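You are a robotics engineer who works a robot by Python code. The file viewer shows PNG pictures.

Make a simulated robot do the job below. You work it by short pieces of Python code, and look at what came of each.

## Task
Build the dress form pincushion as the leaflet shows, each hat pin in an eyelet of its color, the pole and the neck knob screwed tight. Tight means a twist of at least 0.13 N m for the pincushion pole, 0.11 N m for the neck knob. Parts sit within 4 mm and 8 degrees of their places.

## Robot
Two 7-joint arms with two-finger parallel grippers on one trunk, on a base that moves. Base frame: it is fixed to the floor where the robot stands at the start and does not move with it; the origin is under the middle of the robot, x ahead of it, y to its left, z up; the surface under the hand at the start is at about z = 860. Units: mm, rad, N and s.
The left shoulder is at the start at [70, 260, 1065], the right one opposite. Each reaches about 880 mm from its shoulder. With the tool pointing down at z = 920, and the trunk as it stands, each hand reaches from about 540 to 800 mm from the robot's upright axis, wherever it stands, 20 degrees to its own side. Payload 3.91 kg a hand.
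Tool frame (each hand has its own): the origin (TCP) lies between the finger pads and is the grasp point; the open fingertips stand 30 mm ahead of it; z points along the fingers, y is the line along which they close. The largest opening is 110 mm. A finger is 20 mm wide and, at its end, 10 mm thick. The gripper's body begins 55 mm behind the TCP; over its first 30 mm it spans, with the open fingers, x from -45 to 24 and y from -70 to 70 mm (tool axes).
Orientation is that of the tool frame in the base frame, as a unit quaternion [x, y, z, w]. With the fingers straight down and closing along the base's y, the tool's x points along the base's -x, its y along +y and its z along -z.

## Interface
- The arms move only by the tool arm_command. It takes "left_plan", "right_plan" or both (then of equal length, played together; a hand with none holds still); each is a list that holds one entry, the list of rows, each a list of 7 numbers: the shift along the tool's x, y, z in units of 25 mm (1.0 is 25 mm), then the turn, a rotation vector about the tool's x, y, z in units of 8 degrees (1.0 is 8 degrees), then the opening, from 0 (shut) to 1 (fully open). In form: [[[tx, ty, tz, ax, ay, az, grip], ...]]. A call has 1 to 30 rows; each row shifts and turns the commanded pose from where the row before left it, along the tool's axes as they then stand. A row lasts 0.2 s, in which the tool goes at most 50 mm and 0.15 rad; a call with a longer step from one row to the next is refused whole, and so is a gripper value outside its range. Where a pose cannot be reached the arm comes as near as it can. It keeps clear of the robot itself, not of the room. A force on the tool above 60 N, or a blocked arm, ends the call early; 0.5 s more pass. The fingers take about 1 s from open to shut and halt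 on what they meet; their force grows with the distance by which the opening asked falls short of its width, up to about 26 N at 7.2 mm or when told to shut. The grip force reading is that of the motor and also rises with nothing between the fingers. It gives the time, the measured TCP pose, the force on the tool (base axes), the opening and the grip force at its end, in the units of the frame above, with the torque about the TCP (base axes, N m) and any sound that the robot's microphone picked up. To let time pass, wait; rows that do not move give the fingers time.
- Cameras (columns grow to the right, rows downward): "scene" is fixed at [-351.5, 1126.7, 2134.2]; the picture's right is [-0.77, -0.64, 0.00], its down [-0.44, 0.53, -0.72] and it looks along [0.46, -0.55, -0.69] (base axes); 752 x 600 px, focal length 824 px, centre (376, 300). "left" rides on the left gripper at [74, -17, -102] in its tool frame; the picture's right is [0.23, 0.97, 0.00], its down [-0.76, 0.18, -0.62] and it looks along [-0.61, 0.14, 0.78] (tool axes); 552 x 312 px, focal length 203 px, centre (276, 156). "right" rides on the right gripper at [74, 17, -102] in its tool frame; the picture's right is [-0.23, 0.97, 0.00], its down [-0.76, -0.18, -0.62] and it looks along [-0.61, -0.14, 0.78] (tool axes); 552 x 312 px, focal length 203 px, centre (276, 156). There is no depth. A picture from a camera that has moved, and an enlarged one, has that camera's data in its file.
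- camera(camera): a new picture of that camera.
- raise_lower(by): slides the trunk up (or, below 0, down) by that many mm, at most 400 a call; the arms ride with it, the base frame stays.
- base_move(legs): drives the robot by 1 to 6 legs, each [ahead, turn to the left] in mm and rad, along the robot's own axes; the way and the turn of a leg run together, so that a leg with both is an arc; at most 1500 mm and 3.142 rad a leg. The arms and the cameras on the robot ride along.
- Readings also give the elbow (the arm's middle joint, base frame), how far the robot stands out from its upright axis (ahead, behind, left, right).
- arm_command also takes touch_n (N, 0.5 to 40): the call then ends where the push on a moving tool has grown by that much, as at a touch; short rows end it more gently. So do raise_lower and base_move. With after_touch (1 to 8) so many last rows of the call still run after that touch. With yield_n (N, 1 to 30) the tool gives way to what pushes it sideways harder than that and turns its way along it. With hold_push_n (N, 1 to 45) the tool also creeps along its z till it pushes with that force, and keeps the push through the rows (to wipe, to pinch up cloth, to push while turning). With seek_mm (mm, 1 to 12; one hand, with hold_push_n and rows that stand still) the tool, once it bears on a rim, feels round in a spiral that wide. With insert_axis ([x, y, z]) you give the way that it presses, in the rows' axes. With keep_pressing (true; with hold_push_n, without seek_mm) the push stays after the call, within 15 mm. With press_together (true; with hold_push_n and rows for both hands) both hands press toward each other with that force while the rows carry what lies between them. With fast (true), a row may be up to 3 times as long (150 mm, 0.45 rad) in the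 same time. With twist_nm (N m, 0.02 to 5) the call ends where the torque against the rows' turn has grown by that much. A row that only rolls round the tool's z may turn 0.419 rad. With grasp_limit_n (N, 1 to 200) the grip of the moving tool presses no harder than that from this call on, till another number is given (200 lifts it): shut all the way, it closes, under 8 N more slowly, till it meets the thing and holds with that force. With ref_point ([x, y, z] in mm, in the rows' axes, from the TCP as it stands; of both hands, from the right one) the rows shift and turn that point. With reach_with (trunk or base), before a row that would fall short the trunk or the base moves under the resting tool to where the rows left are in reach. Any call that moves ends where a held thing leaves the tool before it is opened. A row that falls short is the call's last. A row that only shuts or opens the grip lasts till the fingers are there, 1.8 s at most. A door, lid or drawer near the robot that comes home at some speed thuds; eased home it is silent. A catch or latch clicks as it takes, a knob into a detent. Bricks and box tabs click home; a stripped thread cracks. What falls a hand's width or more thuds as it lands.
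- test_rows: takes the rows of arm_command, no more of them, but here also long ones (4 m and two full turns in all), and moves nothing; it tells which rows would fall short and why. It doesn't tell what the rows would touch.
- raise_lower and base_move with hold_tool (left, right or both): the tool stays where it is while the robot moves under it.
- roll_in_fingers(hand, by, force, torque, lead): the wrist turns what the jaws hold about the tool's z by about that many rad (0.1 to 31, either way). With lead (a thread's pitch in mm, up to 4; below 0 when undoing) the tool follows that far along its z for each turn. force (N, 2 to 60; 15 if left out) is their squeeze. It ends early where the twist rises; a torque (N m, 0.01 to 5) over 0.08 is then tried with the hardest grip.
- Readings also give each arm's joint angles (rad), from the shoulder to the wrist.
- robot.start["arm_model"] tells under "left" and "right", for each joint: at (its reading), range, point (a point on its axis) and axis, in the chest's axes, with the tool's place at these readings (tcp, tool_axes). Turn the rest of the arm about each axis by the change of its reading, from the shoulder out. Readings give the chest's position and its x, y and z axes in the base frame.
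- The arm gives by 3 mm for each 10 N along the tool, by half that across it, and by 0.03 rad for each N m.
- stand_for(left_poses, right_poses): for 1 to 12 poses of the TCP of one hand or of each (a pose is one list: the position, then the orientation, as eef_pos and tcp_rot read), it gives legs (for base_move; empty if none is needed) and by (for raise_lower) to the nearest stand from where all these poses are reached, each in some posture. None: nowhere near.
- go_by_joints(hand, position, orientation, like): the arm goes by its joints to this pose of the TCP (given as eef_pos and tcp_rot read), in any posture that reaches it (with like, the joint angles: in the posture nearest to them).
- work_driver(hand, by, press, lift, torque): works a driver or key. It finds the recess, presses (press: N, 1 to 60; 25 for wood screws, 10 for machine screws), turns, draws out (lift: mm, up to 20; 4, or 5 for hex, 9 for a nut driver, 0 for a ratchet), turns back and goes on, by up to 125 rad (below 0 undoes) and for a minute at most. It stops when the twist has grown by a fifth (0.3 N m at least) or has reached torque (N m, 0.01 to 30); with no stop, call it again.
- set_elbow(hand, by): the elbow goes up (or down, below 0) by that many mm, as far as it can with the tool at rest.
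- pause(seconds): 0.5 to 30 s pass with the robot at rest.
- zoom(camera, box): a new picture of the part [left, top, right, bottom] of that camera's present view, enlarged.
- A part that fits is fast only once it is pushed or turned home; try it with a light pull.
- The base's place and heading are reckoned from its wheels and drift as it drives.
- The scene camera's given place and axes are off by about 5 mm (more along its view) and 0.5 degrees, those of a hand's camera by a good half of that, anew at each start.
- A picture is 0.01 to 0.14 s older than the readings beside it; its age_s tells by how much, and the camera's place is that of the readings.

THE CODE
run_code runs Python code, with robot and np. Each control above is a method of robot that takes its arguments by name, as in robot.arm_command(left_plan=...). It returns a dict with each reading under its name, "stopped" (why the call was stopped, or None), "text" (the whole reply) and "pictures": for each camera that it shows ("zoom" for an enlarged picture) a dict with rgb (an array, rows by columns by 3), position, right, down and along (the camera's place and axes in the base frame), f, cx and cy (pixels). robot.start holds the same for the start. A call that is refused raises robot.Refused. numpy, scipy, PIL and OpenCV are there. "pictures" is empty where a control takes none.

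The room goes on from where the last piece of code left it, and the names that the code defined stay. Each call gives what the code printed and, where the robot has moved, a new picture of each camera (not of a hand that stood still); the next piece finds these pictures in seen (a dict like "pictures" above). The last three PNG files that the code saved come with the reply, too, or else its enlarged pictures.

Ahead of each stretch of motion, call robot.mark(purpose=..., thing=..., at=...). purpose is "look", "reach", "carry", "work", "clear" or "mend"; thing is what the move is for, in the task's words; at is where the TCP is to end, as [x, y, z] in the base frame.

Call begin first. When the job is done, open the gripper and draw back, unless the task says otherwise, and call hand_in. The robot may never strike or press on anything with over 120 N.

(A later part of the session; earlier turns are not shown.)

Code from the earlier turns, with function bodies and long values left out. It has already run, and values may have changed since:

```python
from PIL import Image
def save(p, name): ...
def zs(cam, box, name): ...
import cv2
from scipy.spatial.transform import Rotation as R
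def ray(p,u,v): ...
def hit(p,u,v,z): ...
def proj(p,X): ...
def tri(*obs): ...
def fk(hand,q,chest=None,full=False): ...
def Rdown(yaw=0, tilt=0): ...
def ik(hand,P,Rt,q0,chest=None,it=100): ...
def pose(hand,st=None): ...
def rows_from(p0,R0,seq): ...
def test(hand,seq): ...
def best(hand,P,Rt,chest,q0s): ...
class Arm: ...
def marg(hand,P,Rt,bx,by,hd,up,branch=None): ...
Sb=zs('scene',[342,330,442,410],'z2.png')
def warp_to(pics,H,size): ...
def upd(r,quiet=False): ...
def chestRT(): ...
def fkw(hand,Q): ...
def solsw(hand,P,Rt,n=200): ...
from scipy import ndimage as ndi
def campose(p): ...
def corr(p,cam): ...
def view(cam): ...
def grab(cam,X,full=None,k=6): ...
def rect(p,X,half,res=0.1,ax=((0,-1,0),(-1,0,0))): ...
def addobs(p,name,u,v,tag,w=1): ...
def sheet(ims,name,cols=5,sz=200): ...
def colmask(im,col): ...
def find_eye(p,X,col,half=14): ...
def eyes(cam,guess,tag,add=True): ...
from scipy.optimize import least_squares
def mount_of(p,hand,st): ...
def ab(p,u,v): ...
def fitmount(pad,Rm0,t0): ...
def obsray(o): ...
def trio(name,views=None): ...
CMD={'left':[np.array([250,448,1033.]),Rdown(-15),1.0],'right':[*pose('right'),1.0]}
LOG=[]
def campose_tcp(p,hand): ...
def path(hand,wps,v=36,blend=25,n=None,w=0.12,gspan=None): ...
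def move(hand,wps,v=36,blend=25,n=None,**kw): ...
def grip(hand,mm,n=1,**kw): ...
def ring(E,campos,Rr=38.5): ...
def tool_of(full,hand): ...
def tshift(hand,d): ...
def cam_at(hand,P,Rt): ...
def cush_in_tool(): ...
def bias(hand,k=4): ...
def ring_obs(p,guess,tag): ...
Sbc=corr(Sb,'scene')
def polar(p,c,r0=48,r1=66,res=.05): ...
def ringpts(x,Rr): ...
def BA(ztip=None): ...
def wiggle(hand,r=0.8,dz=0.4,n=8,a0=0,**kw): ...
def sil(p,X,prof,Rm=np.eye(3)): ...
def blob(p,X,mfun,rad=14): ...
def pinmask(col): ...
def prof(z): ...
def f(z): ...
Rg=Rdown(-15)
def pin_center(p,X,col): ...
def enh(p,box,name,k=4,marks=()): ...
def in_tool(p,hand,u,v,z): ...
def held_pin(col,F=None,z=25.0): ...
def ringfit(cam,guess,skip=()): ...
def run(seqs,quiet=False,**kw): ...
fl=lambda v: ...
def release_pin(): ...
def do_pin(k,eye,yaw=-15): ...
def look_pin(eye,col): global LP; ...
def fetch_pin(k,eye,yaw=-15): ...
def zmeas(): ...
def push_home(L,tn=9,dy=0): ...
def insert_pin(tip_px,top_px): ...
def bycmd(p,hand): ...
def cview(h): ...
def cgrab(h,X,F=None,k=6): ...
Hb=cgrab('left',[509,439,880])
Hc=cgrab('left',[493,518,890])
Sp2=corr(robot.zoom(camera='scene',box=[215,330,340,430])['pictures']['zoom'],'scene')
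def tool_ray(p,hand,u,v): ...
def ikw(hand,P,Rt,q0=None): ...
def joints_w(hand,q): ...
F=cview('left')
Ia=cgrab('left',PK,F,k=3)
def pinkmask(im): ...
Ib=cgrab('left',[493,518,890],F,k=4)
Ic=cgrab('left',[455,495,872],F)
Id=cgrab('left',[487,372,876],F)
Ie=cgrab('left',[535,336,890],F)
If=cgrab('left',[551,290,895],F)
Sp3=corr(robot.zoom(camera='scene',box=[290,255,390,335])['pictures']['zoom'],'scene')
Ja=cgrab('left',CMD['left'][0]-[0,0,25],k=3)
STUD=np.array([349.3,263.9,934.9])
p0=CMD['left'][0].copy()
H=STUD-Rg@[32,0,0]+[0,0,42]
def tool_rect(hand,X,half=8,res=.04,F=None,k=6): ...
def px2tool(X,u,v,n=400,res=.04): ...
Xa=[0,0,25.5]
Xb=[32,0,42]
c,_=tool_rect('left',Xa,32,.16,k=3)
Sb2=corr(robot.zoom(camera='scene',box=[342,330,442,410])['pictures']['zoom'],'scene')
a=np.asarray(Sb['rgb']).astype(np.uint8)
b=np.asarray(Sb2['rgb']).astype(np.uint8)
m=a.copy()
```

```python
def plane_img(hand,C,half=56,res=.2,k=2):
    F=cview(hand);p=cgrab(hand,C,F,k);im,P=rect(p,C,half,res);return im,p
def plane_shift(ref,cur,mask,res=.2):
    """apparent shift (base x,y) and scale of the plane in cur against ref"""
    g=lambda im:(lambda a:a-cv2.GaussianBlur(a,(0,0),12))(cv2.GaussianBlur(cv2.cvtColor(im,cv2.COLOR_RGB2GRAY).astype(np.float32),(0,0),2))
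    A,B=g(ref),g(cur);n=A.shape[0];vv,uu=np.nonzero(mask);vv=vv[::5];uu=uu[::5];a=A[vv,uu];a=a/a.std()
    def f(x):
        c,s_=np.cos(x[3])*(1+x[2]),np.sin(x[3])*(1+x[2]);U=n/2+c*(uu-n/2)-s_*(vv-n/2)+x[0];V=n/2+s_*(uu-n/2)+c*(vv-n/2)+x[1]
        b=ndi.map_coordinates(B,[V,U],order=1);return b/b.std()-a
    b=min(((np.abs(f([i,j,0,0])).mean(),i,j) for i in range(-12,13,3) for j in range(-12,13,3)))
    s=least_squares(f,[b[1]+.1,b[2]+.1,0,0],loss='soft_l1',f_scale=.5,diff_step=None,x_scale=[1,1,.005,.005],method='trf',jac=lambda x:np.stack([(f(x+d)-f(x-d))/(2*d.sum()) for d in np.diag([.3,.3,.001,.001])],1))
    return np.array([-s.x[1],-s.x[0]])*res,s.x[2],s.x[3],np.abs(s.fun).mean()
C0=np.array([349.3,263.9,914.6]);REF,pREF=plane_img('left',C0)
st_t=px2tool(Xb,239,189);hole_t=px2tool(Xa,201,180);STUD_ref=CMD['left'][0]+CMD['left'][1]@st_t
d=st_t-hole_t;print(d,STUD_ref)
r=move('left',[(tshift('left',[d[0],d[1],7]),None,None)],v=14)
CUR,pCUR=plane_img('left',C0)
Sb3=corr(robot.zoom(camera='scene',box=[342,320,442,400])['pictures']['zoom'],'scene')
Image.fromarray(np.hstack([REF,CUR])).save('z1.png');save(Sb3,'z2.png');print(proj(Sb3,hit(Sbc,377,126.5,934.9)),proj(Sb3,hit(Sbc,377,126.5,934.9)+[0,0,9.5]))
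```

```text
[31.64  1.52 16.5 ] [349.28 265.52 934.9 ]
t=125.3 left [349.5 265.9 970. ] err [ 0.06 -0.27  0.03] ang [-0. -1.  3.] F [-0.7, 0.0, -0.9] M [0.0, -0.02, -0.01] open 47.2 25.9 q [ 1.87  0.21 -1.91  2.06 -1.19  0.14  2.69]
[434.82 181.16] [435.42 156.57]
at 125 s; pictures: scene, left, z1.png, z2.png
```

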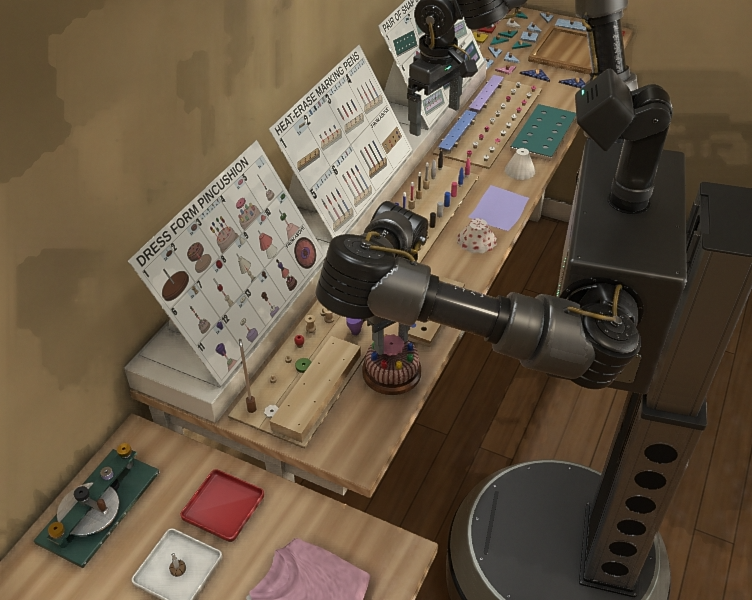

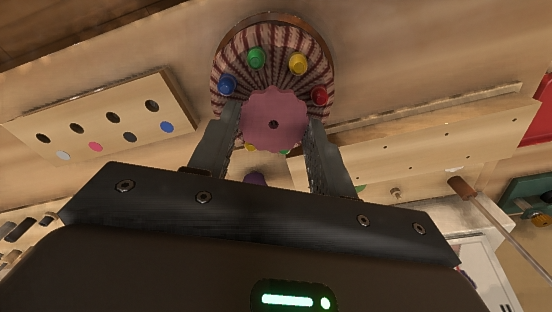

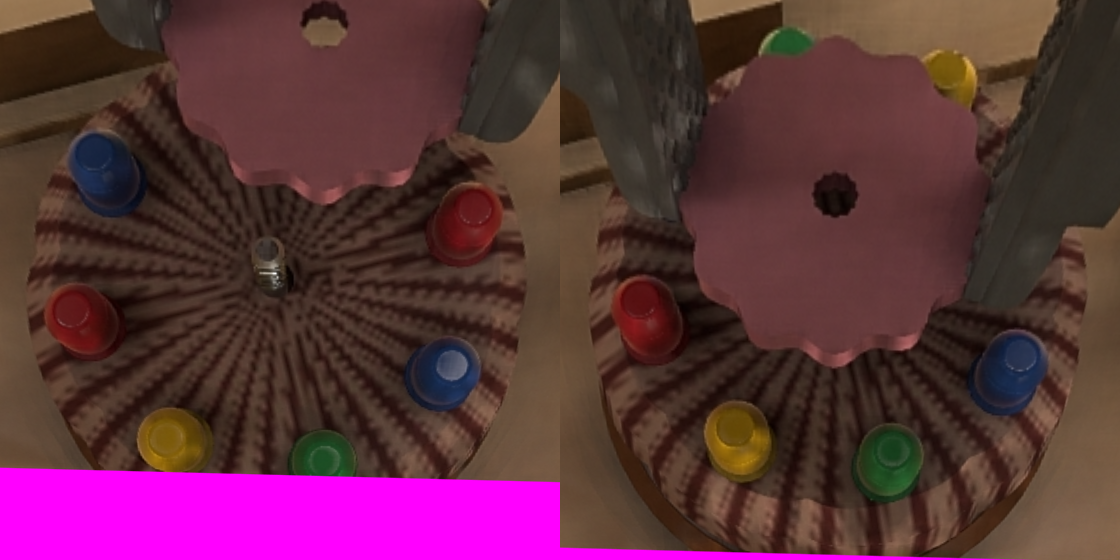

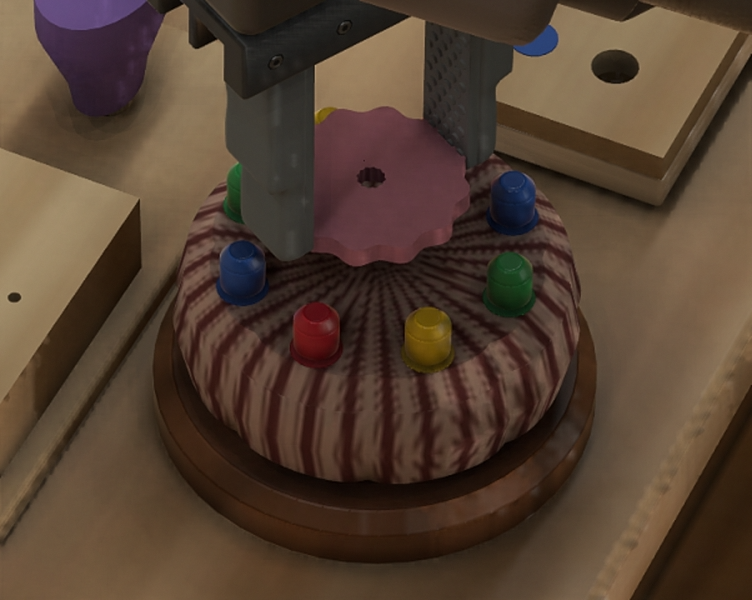

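```python
vv,uu=np.mgrid[:560,:560];rr=np.hypot(uu-276,vv-280)*.2
mask=(rr<46)&(vv>372)&(vv<462)
for (u,v) in ((178,438),(325,462),(445,372),(85,322)): mask&=np.hypot(uu-u,vv-v)>52
sh=plane_shift(REF,CUR,mask);print(sh,mask.sum())
st=STUD_ref+np.r_[sh[0],0];print('stud now',st,'in tool',CMD['left'][1].T@(st-CMD['left'][0]),'hole',hole_t)
Sbc=corr(Sb,'scene');print(hit(Sbc,377,126.5,934.9),hit(Sb3,371,177,944.5))
```

```text
(array([-0.94, -0.68]), np.float64(-0.0033107019076832104), np.float64(0.0003779036397795529), np.float32(0.16125354)) 18056
stud now [348.33 264.84 934.9 ] in tool [ 1.54 -0.86 35.  ] hole [ 0.8   0.04 25.5 ]
[349.7  263.39 934.9 ] [350.9  264.57 944.5 ]
at 125 s; pictures: none, as the robot has not moved
```

```python
p0=CMD['left'][0].copy()
seq=[(p0+[-1.05,-0.9,-dz],Rg,0) for dz in (1.0,2.5,4.5,6.5,8.3)]
r=run({'left':seq},touch_n=2.5)
a,pa=tool_rect('left',Xa,12,.06)
Image.fromarray(a).save('z1.png');zs('scene',[342,320,442,400],'z2.png');
```

```text
t=126.6 left [349.5 263.3 961.7] err [ 0.81 -1.08  0.37] ang [-1. -1.  3.] F [0.2, 0.5, 0.3] M [-0.03, -0.01, 0.03] open 47.2 25.5 q [ 1.86  0.2  -1.92  2.05 -1.19  0.12  2.69]
at 127 s; pictures: scene, left, z1.png, z2.png
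```

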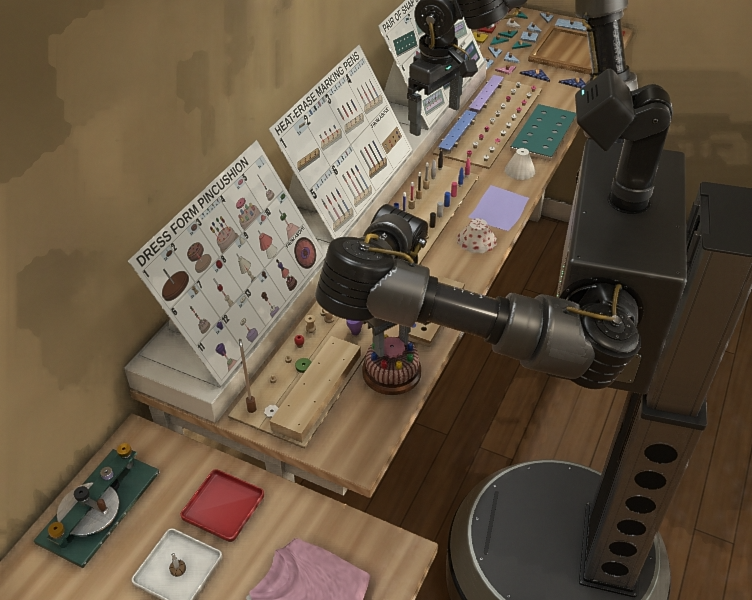

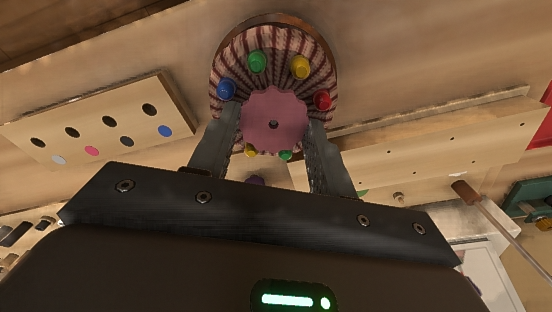

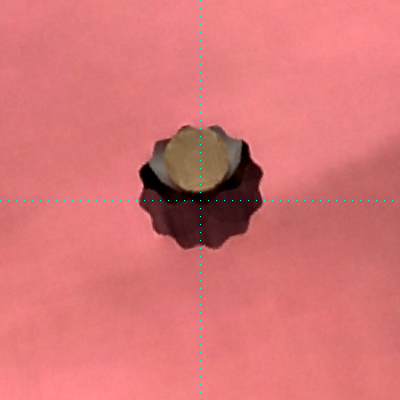

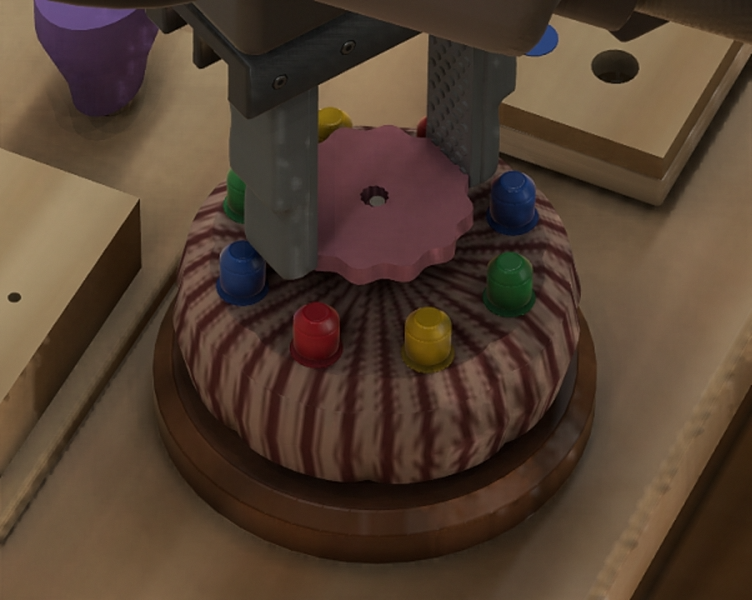

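```python
robot.mark(purpose='clear',thing='pink flower disc',at=fl(CMD['left'][0]+[0,0,30]))
r=grip('left',58,n=2)
Ka=cgrab('left',[349,264,921],k=3);save(Ka,'z1.png')
POLE=np.array([490.5,517.5,1065.]);Rp=Rdown(5)
print(test('left',[([360,290,1040],Rg),(POLE+[0,0,45],Rp),(POLE-[0,0,30],Rp),(POLE+[0,0,50],Rp),([349,264,1120],Rg),([349,264,1050],Rg)]))
```

```text
t=127.6 left [349.  262.7 960.7] err [-0.07 -1.58  0.1 ] ang [-2. -1. -6.] F [0.1, -0.2, -0.1] M [-0.01, 0.02, 0.0] open 57.7 0.0 q [ 1.86  0.2  -1.92  2.06 -1.19  0.12  2.68]
every row is in reach
at 128 s; pictures: scene, left, z1.png
```

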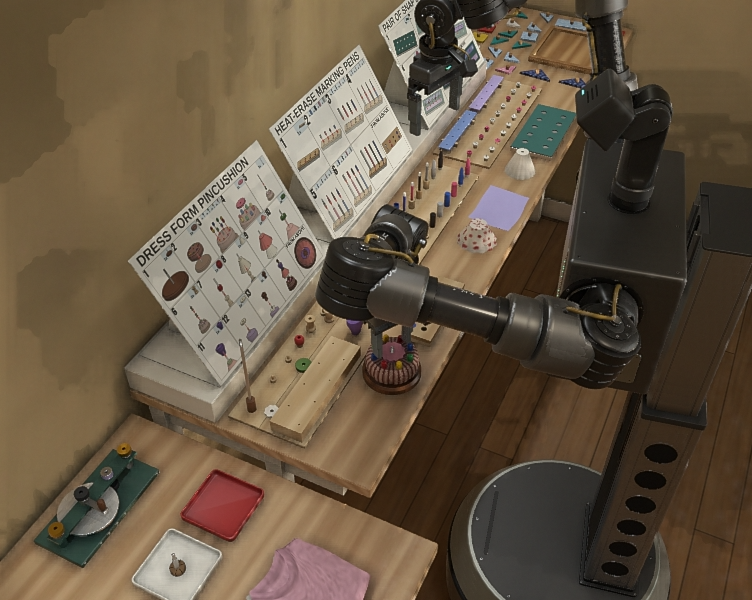

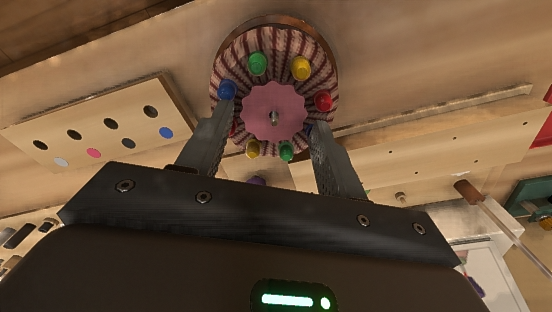

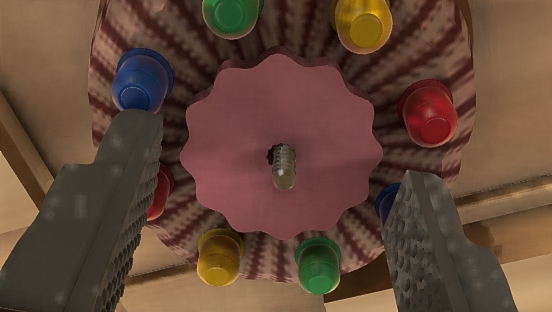

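```python
print('disc hole',[hit(Ka,281,156,z) for z in (920.5,923)],'stud',hit(Ka,284,182,934.9))
robot.mark(purpose='reach',thing='pincushion pole',at=fl(POLE-[0,0,30]))
p0=CMD['left'][0].copy()
r=move('left',[(p0+[0,0,35],None,None),([445,455,1118],Rdown(0),30/110),(POLE+[0,0,53],Rp,26/110),(POLE+[0,0,40],Rp,26/110)],v=36,blend=22)
F=cview('left');Ma=cgrab('left',POLE,F);Mb=cgrab('left',[490,517,890],F)
Ms_=corr(robot.zoom(camera='scene',box=[205,320,315,420])['pictures']['zoom'],'scene')
Image.fromarray(np.hstack([Ma['rgb'],Mb['rgb']]).astype(np.uint8)).save('z1.png');save(Ms_,'z2.png')
```

```text
disc hole [array([348.73, 264.61, 920.5 ]), array([347.45, 264.66, 923.  ])] stud [348.18 265.41 934.9 ]
t=130.8 left [ 489.1  516.1 1104.4] err [-0.56 -1.74 -0.19] ang [-3.  0. -2.] F [-1.1, -0.6, -0.2] M [0.01, 0.01, -0.04] open 26.3 0.0 q [ 2.07  0.16 -2.4   0.95 -1.25  0.82  1.93]
at 131 s; pictures: scene, left, z1.png, z2.png
```

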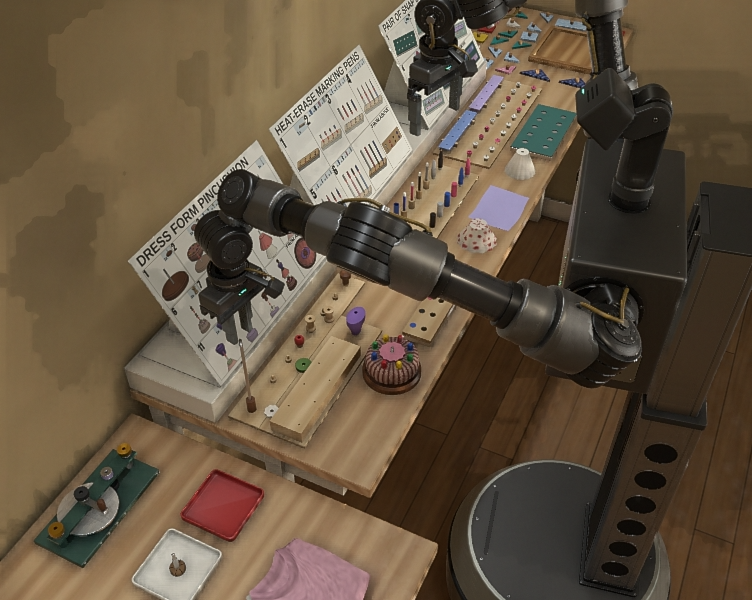

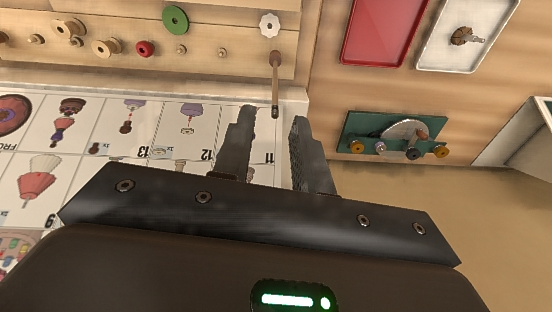

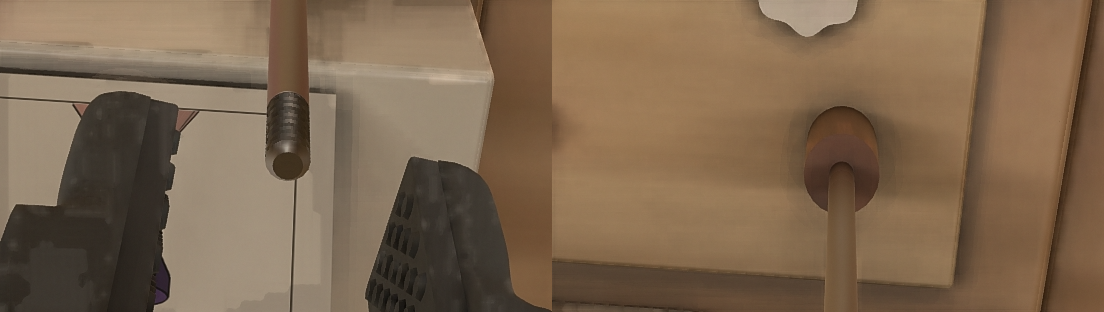

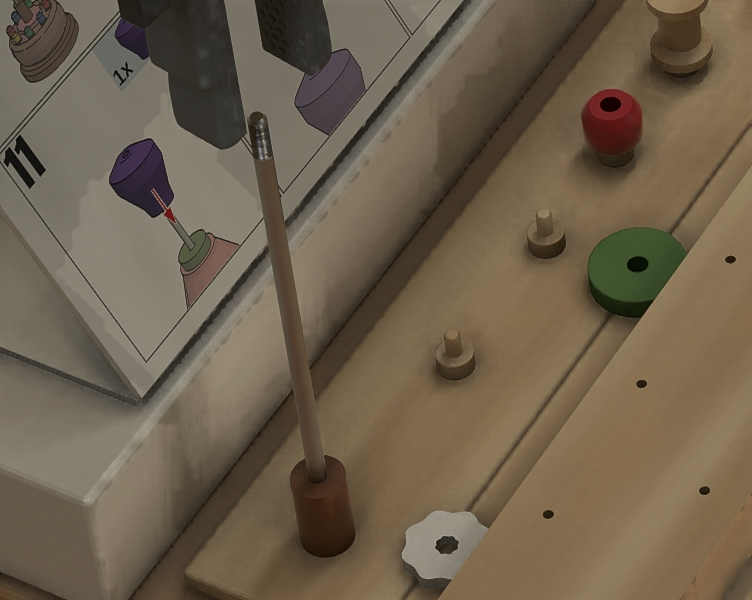

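```python
print('tip',tri((Ma,287,165),(Ms_,257,116.5)))
print('blk',tri((Mb,290,175),(Ms_,318,474)),tri((Mb,290,175),(Ib,304,160),(Hc,307,174)))
for z in (1063,1065,1067,1069): print(z,hit(Ma,287,165,z),hit(Ms_,257,116.5,z))
for z in (896,898): print(z,hit(Mb,290,175,z),hit(Ms_,318,474,z))
print('foot',hit(Ms_,327,535,866))
# widths
im=np.asarray(Ma['rgb']).astype(float);print(im[80,262:315,0].round())
X=hit(Ma,287,165,1066)-[0,0,20];print(Ma['f']/((X-Ma['position'])@Ma['along']), proj(Ma,X))
X=hit(Mb,290,175,897.5);print(74/(Mb['f']/((X-Mb['position'])@Mb['along'])))
```

```text
tip (array([ 490.9 ,  518.86, 1065.81]), [0.7, 0.7])
blk (array([490.48, 519.44, 900.49]), [0.4, 0.4]) (array([490.94, 519.31, 895.4 ]), [0.5, 0.9, 0.6])
1063 [ 491.55  519.03 1063.  ] [ 493.95  517.3  1063.  ]
1065 [ 490.56  518.7  1065.  ] [ 492.38  518.44 1065.  ]
1067 [ 489.57  518.38 1067.  ] [ 490.8   519.59 1067.  ]
1069 [ 488.58  518.05 1069.  ] [ 489.23  520.73 1069.  ]
896 [491.21 519.56 896.  ] [493.88 517.4  896.  ]
898 [490.75 519.4  898.  ] [492.51 518.39 898.  ]
foot [493.45 518.27 866.  ]
[118. 119. 119. 120. 122. 139. 121. 118. 118. 117. 117. 115. 115. 116. 116. 115. 115. 115. 114. 113. 113. 112. 112. 112. 111. 109. 108. 105. 106.
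 104. 105. 102. 101.  99.  98.  97.  95.  94.  93.  94.  94.  93.  95.  96.  96.  94. 107. 143. 132. 132. 137. 133. 132.]
7.148657883303265 [287.09  97.74]
17.457861025042693
at 131 s; pictures: none, as the robot has not moved
```

```python
r=move('left',[([490.7,518.7,1035],None,20/110)],v=22)
F=cview('left');Na=cgrab('left',[490.7,519,1020],F,k=4);Nb=cgrab('left',[490.7,519,890],F)
r=grip('left',0)
F=cview('left');Nc=cgrab('left',[490.7,519,1020],F,k=4);Nd=cgrab('left',[490.7,519,890],F)
Image.fromarray(np.vstack([np.hstack([Na['rgb'],Nb['rgb']]),np.hstack([Nc['rgb'],Nd['rgb']])]).astype(np.uint8)).save('z1.png')
```

```text
t=132.8 left [ 490.8  518.4 1033.5] err [ 0.66 -0.92 -0.92] ang [-2.  4. -3.] F [0.1, -0.3, -0.9] M [0.02, -0.01, 0.04] open 20.5 0.1 q [ 1.95  0.21 -2.32  1.   -1.19  0.67  1.99]
t=133.4 left [ 490.9  518.6 1033.6] err [ 0.76 -0.76 -0.77] ang [-2.  2. -2.] F [0.3, 0.3, 1.2] M [0.02, -0.03, 0.04] open 5.1 26.0 q [ 1.95  0.21 -2.33  1.   -1.19  0.67  1.99]
at 133 s; pictures: scene, left, z1.png
```

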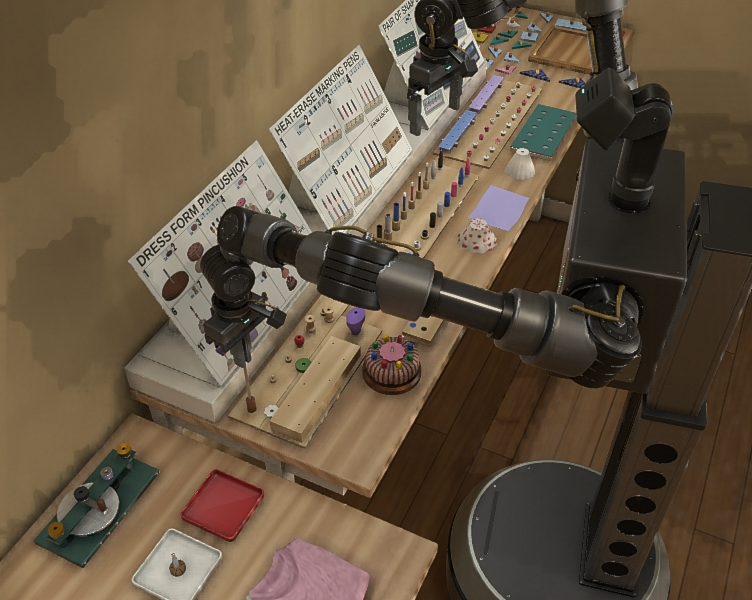

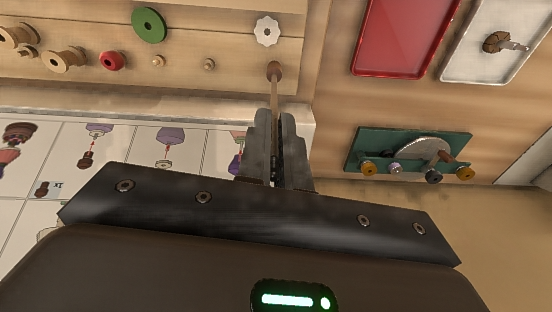

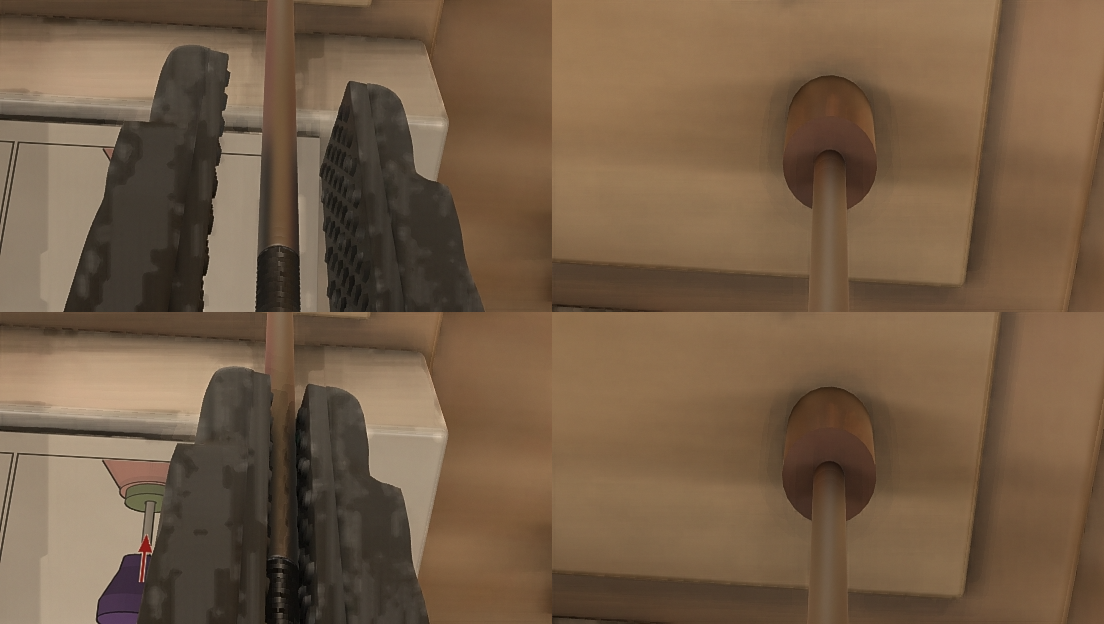

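```python
STUD=np.array([349.4,264.0,934.9])
robot.mark(purpose='carry',thing='pincushion pole',at=fl(STUD+[0,0,168]))
p0=CMD['left'][0].copy();H=STUD-Rg@[15,0,0]+[0,0,177]
r=move('left',[(p0+[0,0,30],None,None),(p0+[-10,-18,80],None,None),(H-Rg@[14,0,0]+[0,10,4],Rg,None),(H,Rg,None)],v=30,blend=18)
Xa=[0,0,137.5];Xb=[15,0,177]
F=cview('left');a,pa=tool_rect('left',Xa,16,.08,F);b,pb=tool_rect('left',Xb,8,.04,F);c,_=tool_rect('left',[0,0,169.5],16,.08,F)
Image.fromarray(np.hstack([a,b,c])).save('z1.png');Sd=corr(zs('scene',[342,300,442,380],'z2.png'),'scene')
REF,pREF=plane_img('left',C0,k=3)
```

```text
t=136.6 left [ 363.5  260.1 1111.9] err [-0.23 -0.32  0.44] ang [5. 2. 4.] F [-0.7, 0.1, 0.4] M [0.03, -0.03, -0.02] open 5.1 25.9 q [ 2.21  0.2  -1.87  1.98 -1.17  0.52  2.65]
at 137 s; pictures: scene, left, z1.png, z2.png
```

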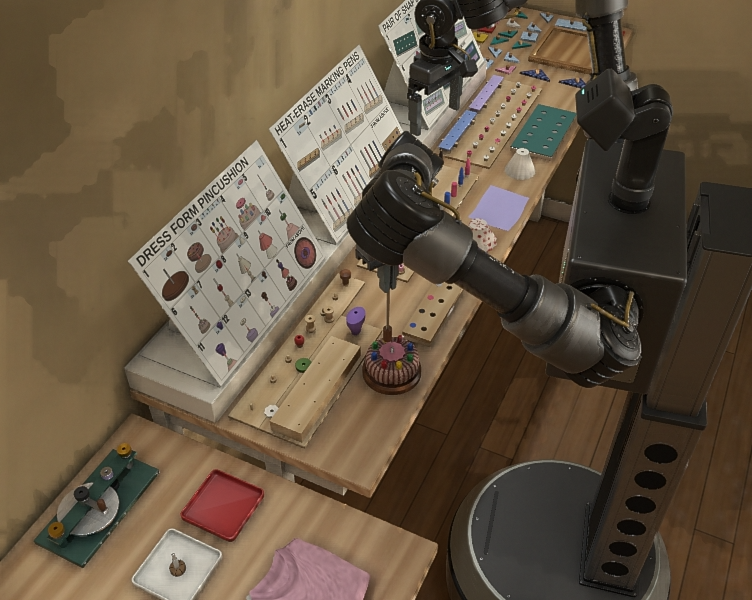

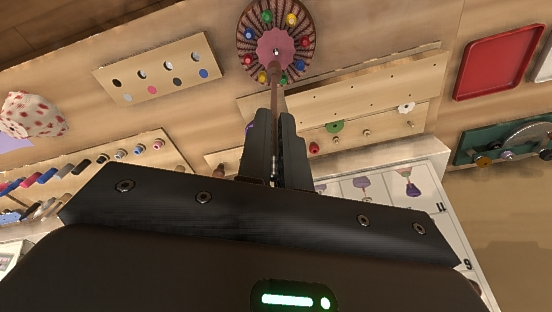

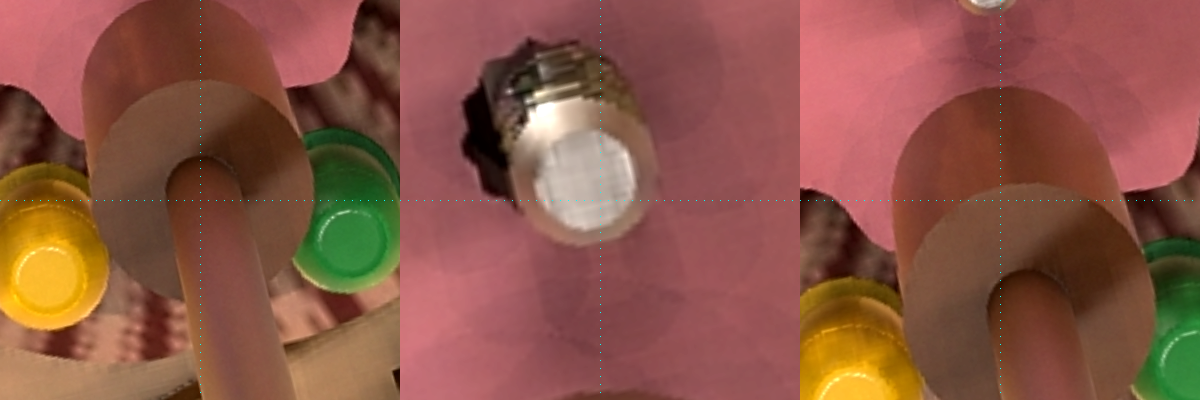

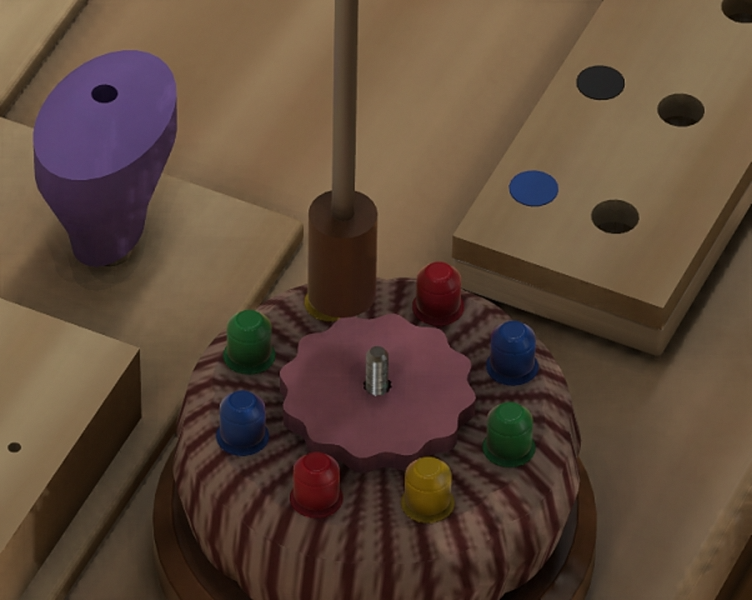

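```python
foot_t=np.array([0.35,0.3,169.5]);st_t=px2tool(Xb,186,181);STUD_ref=CMD['left'][0]+CMD['left'][1]@st_t;d=st_t-foot_t;print(d,STUD_ref)
r=move('left',[(tshift('left',[d[0],d[1],4]),None,None)],v=9)
CUR,pCUR=plane_img('left',C0,k=3)
vv,uu=np.mgrid[:560,:560];rr=np.hypot(uu-276,vv-280)*.2
mask=(rr<47)&(rr>29)&(vv>290)
for (u,v) in ((178,438),(325,462),(445,372),(85,322)): mask&=np.hypot(uu-u,vv-v)>52
sh=plane_shift(REF,CUR,mask);print(sh,mask.sum())
st=STUD_ref+np.r_[sh[0],0];print('stud in tool',CMD['left'][1].T@(st-CMD['left'][0]),'foot',foot_t)
Image.fromarray(np.hstack([REF,CUR])).save('z1.png');Sd=corr(zs('scene',[342,300,442,380],'z2.png'),'scene')
```

```text
[15.41 -0.86  7.5 ] [348.52 263.66 934.9 ]
t=137.6 left [ 347.9  261.  1106.7] err [-0.15 -1.84 -0.15] ang [3. 1. 4.] F [0.1, -0.3, -0.6] M [0.0, -0.01, 0.03] open 5.1 25.8 q [ 2.21  0.23 -1.86  2.04 -1.17  0.49  2.69]
(array([-0.22,  0.72]), np.float64(0.001167488317051968), np.float64(-0.0004552833045628627), np.float32(0.10478364)) 21206
stud in tool [  0.75   0.94 173.  ] foot [  0.35   0.3  169.5 ]
at 138 s; pictures: scene, left, z1.png, z2.png
```

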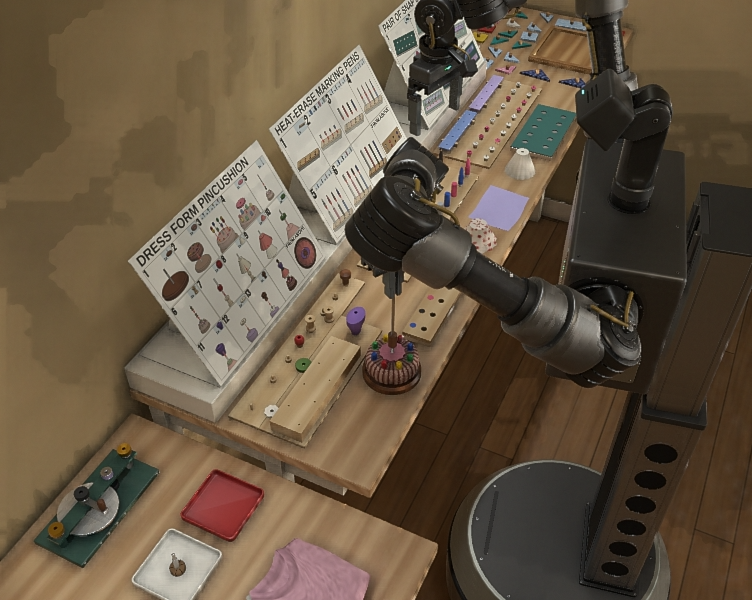

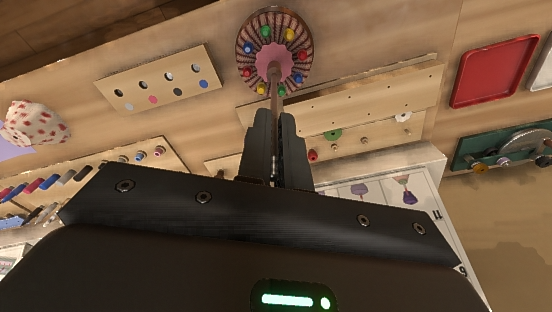

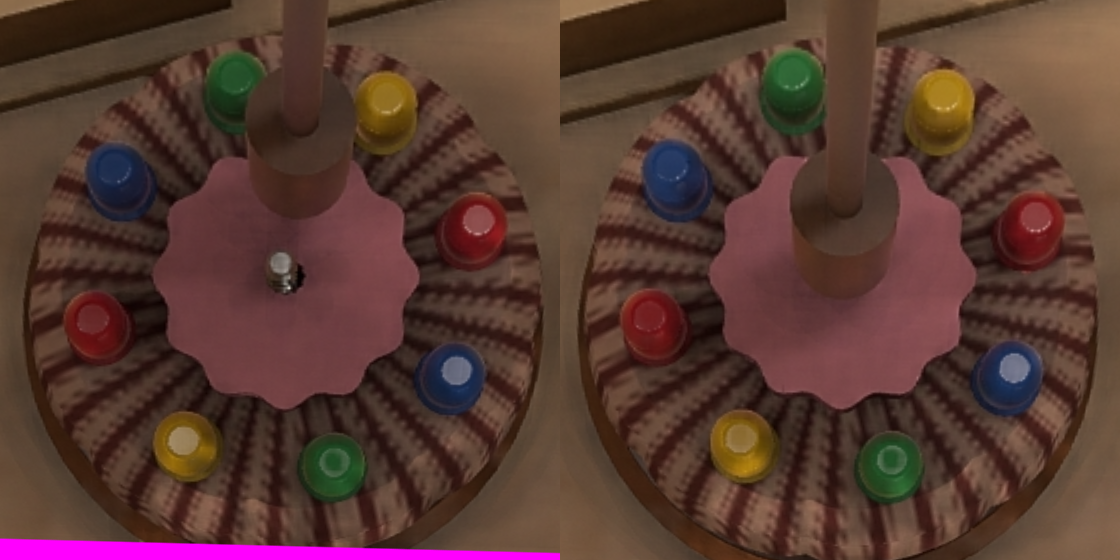

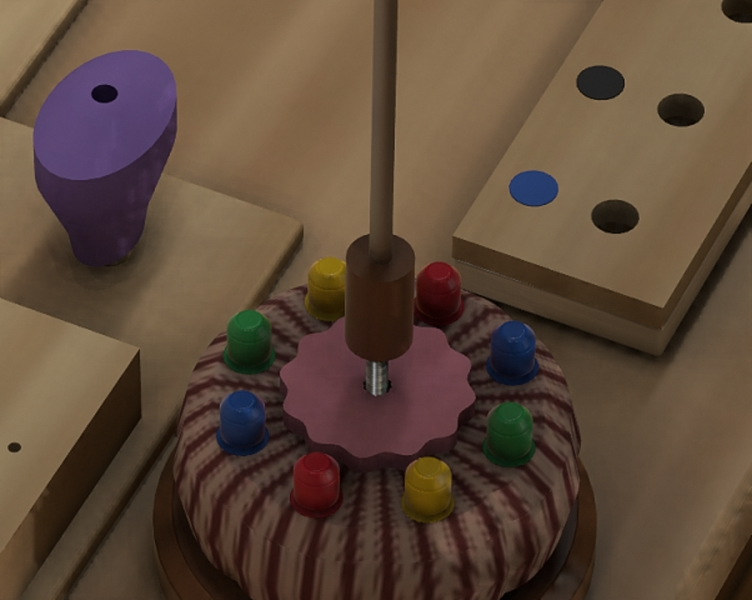

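```python
p0=CMD['left'][0].copy()
seq=[(p0+[-0.22,0.72,-dz],Rg,0) for dz in np.arange(1.5,19,2.0)]
r=run({'left':seq},touch_n=3)
print('down',p0[2]-zmeas(),'foot z',zmeas()-169.5)
Sd=corr(zs('scene',[342,300,442,380],'z2.png'),'scene')
```

```text
t=140.0 left [ 349.8  263.1 1091.7] err [ 1.11 -0.74  0.4 ] ang [3. 2. 3.] F [0.2, 1.1, -2.6] M [-0.06, 0.04, 0.02] open 5.2 25.4 q [ 2.19  0.23 -1.88  2.05 -1.15  0.46  2.69]
   ["stopped in row 9 (left hand): the force on the tool changed by as much as was asked; the commanded pose now lies on the row's line, as far along as th"]
down 15.29453425456154 foot z 923.1054657455345
at 140 s; pictures: scene, left, z2.png
```

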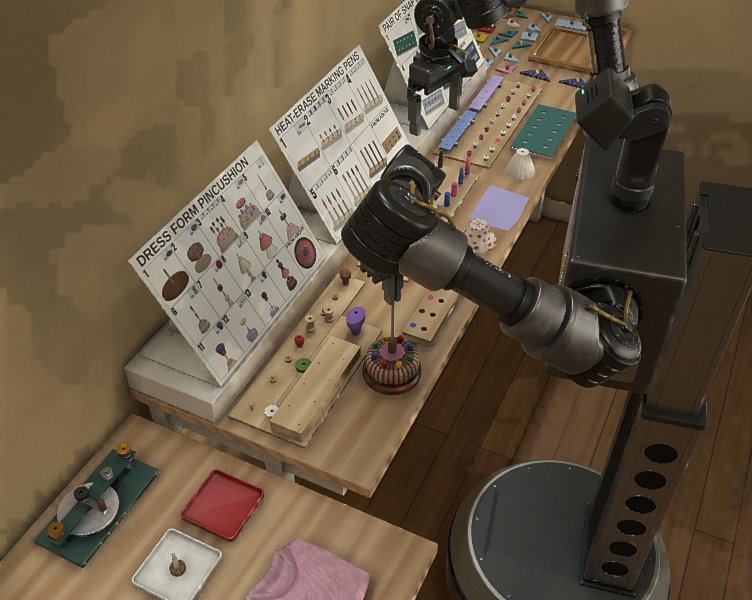

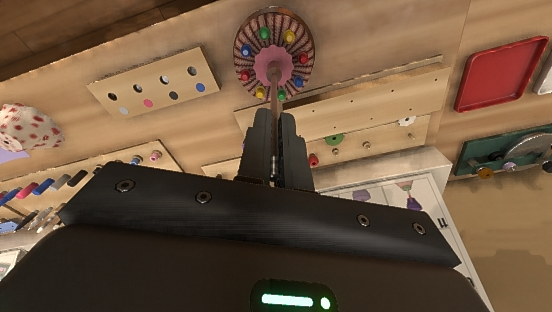

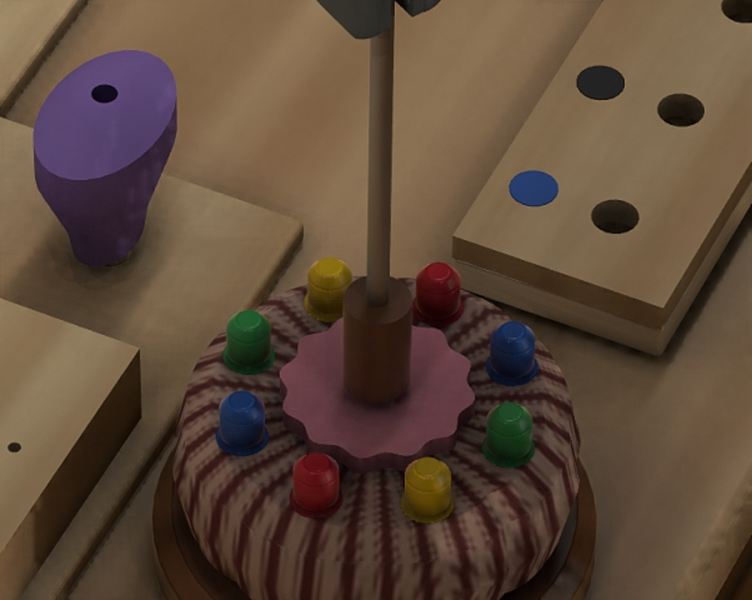

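```python
def roll_seq(hand,ang,step=0.25,g=0):
    P,Rt,_=CMD[hand];n=int(np.ceil(abs(ang)/step));return [(P,Rt@R.from_rotvec([0,0,ang*(i+1)/n]).as_matrix(),g) for i in range(n)]
def resync(hand,xy=True):
    P,Rt=pose(hand);Pc,Rc_=campose_tcp(robot.camera(camera=hand)['pictures'][hand],hand)
    if xy: CMD[hand][0]=(P+Pc)/2-[0,0,.4]
    else: CMD[hand][0]=np.r_[CMD[hand][0][:2],(P[2]+Pc[2])/2-.4]
def yaw_of(Rt): return np.degrees(np.arctan2(-Rt[1,0],-Rt[0,0]))
seq=roll_seq('left',5.3)
print(robot.test_rows(left_plan=[rows_from(*CMD['left'][:2],seq)])['text'])
robot.mark(purpose='work',thing='pincushion pole',at=fl(CMD['left'][0]-[0,0,2]))
r=run({'left':seq},hold_push_n=8,twist_nm=0.15);print(r['text'])
Sd=corr(zs('scene',[342,320,442,400],'z2.png'),'scene')
```

```text
every row is in reach
t=144.9 left [ 349.7  263.6 1091.2] err [ 1.37 -0.16 -1.05] ang [ 1. -1.  5.] F [0.4, 2.7, 5.4] M [0.0, 0.1, 0.0] open 5.2 25.4 q [ 2.29  0.19 -2.03  2.06 -0.97  0.48 -2.58]
time: 144.9
left_eef_pos: [349.7, 263.6, 1091.2]
left_tcp_rot: [-0.355, 0.935, 0.001, 0.001]
left_ft_force: [0.4, 2.7, 5.4]
left_moment: [0.0, 0.1, 0.0]
left_opening: 5.2
left_grasp_force: 25.4
left_joint angles: [2.29, 0.19, -2.033, 2.065, -0.969, 0.48, -2.578]
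left_elbow: [194.6, 433.6, 1450.0]
right_eef_pos: [456.8, 9.3, 1312.6]
right_tcp_rot: [0.004, 1.0, 0.001, -0.005]
right_ft_force: [-0.7, -0.6, -0.2]
right_moment: [-0.01, 0.0, 0.0]
right_opening: 109.9
right_grasp_force: 0.1
right_joint angles: [2.911, 0.258, -2.423, 1.852, -0.888, 1.133, -2.84]
right_elbow: [306.4, -225.9, 1573.3]
left joints allow a turn about the tool's z of: [0.349, -5.585]
trunk travel left (down, up): [-725.0, 215.0]
robot x, y, heading: [0.7, 3.2, 0.449]
stands out: [477.0, 284.0, 380.0, 410.0]
chest position: [-0.5, 0.8, 1214.6]
chest axes: [[0.9012, 0.4334, -0.0002], [-0.4334, 0.9012, -0.0002], [0.0001, 0.0002, 1.0]]
at 145 s; pictures: scene, left, z2.png
```

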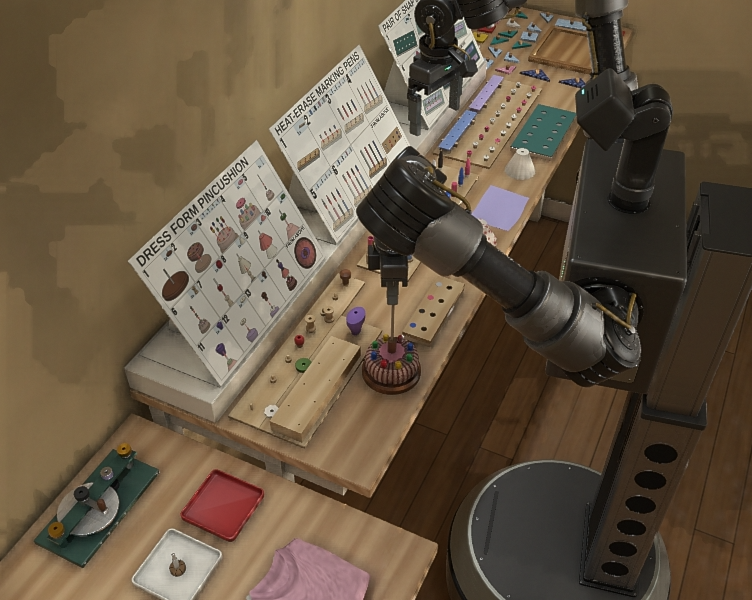

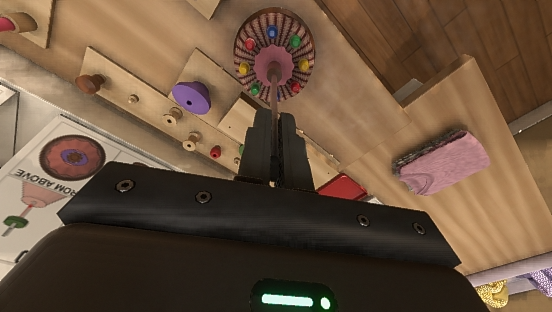

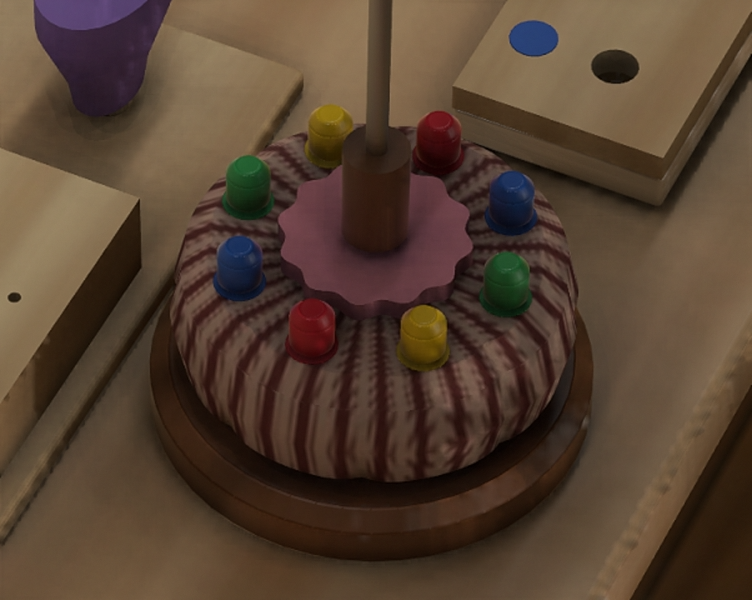

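```python
r=grip('left',16)
resync('left',xy=False)
def rod_edges(hand,z,half=10,res=.05,F=None):
    """rod's y in the tool frame: edges in the tool's x=0 plane"""
    P,Rt,_=CMD[hand];X=P+Rt@np.array([0,0,z]);p=cgrab(hand,X,F);im,_=rect(p,X,half,res,ax=(Rt[:,1],-Rt[:,2]));im[im.shape[0]//2,::8]=(0,255,255);im[::8,im.shape[0]//2]=(0,255,255);return im,p
F=cview('left');a,Oa=tool_rect('left',[0,0,137.5],16,.08,F);b,Ob=rod_edges('left',25,F=F);Oc=cgrab('left',CMD['left'][0]+[0,0,14],F)
Rkeep=CMD['left'][1].copy();Pkeep=CMD['left'][0].copy()
r=run({'left':roll_seq('left',-5.45,0.41,16/110)})
F=cview('left');c,Od=tool_rect('left',[0,0,137.5],16,.08,F);d,Oe=rod_edges('left',25,F=F);Of=cgrab('left',CMD['left'][0]+[0,0,14],F)
Image.fromarray(np.vstack([np.hstack([a,b]),np.hstack([c,d])])).save('z1.png')
Image.fromarray(np.hstack([Oc['rgb'],Of['rgb']]).astype(np.uint8)).save('z2.png')
Sd=corr(zs('scene',[342,270,462,400],'z3.png'),'scene')
```

```text
t=145.8 left [ 348.6  264.9 1091. ] err [ 1.16  0.1  -0.92] ang [-3.  0.  4.] F [0.0, -0.2, 0.0] M [-0.02, 0.02, 0.01] open 16.6 0.0 q [ 2.29  0.19 -2.03  2.06 -0.97  0.48 -2.58]
t=149.1 left [ 348.2  264.  1088.1] err [ 0.52 -0.82 -1.54] ang [-1.  1.  5.] F [-0.6, 0.2, 0.0] M [0.0, 0.02, 0.05] open 16.6 0.0 q [ 2.12  0.24 -1.8   2.05 -1.24  0.43  2.84]
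at 149 s; pictures: scene, left, z1.png, z2.png, z3.png
```

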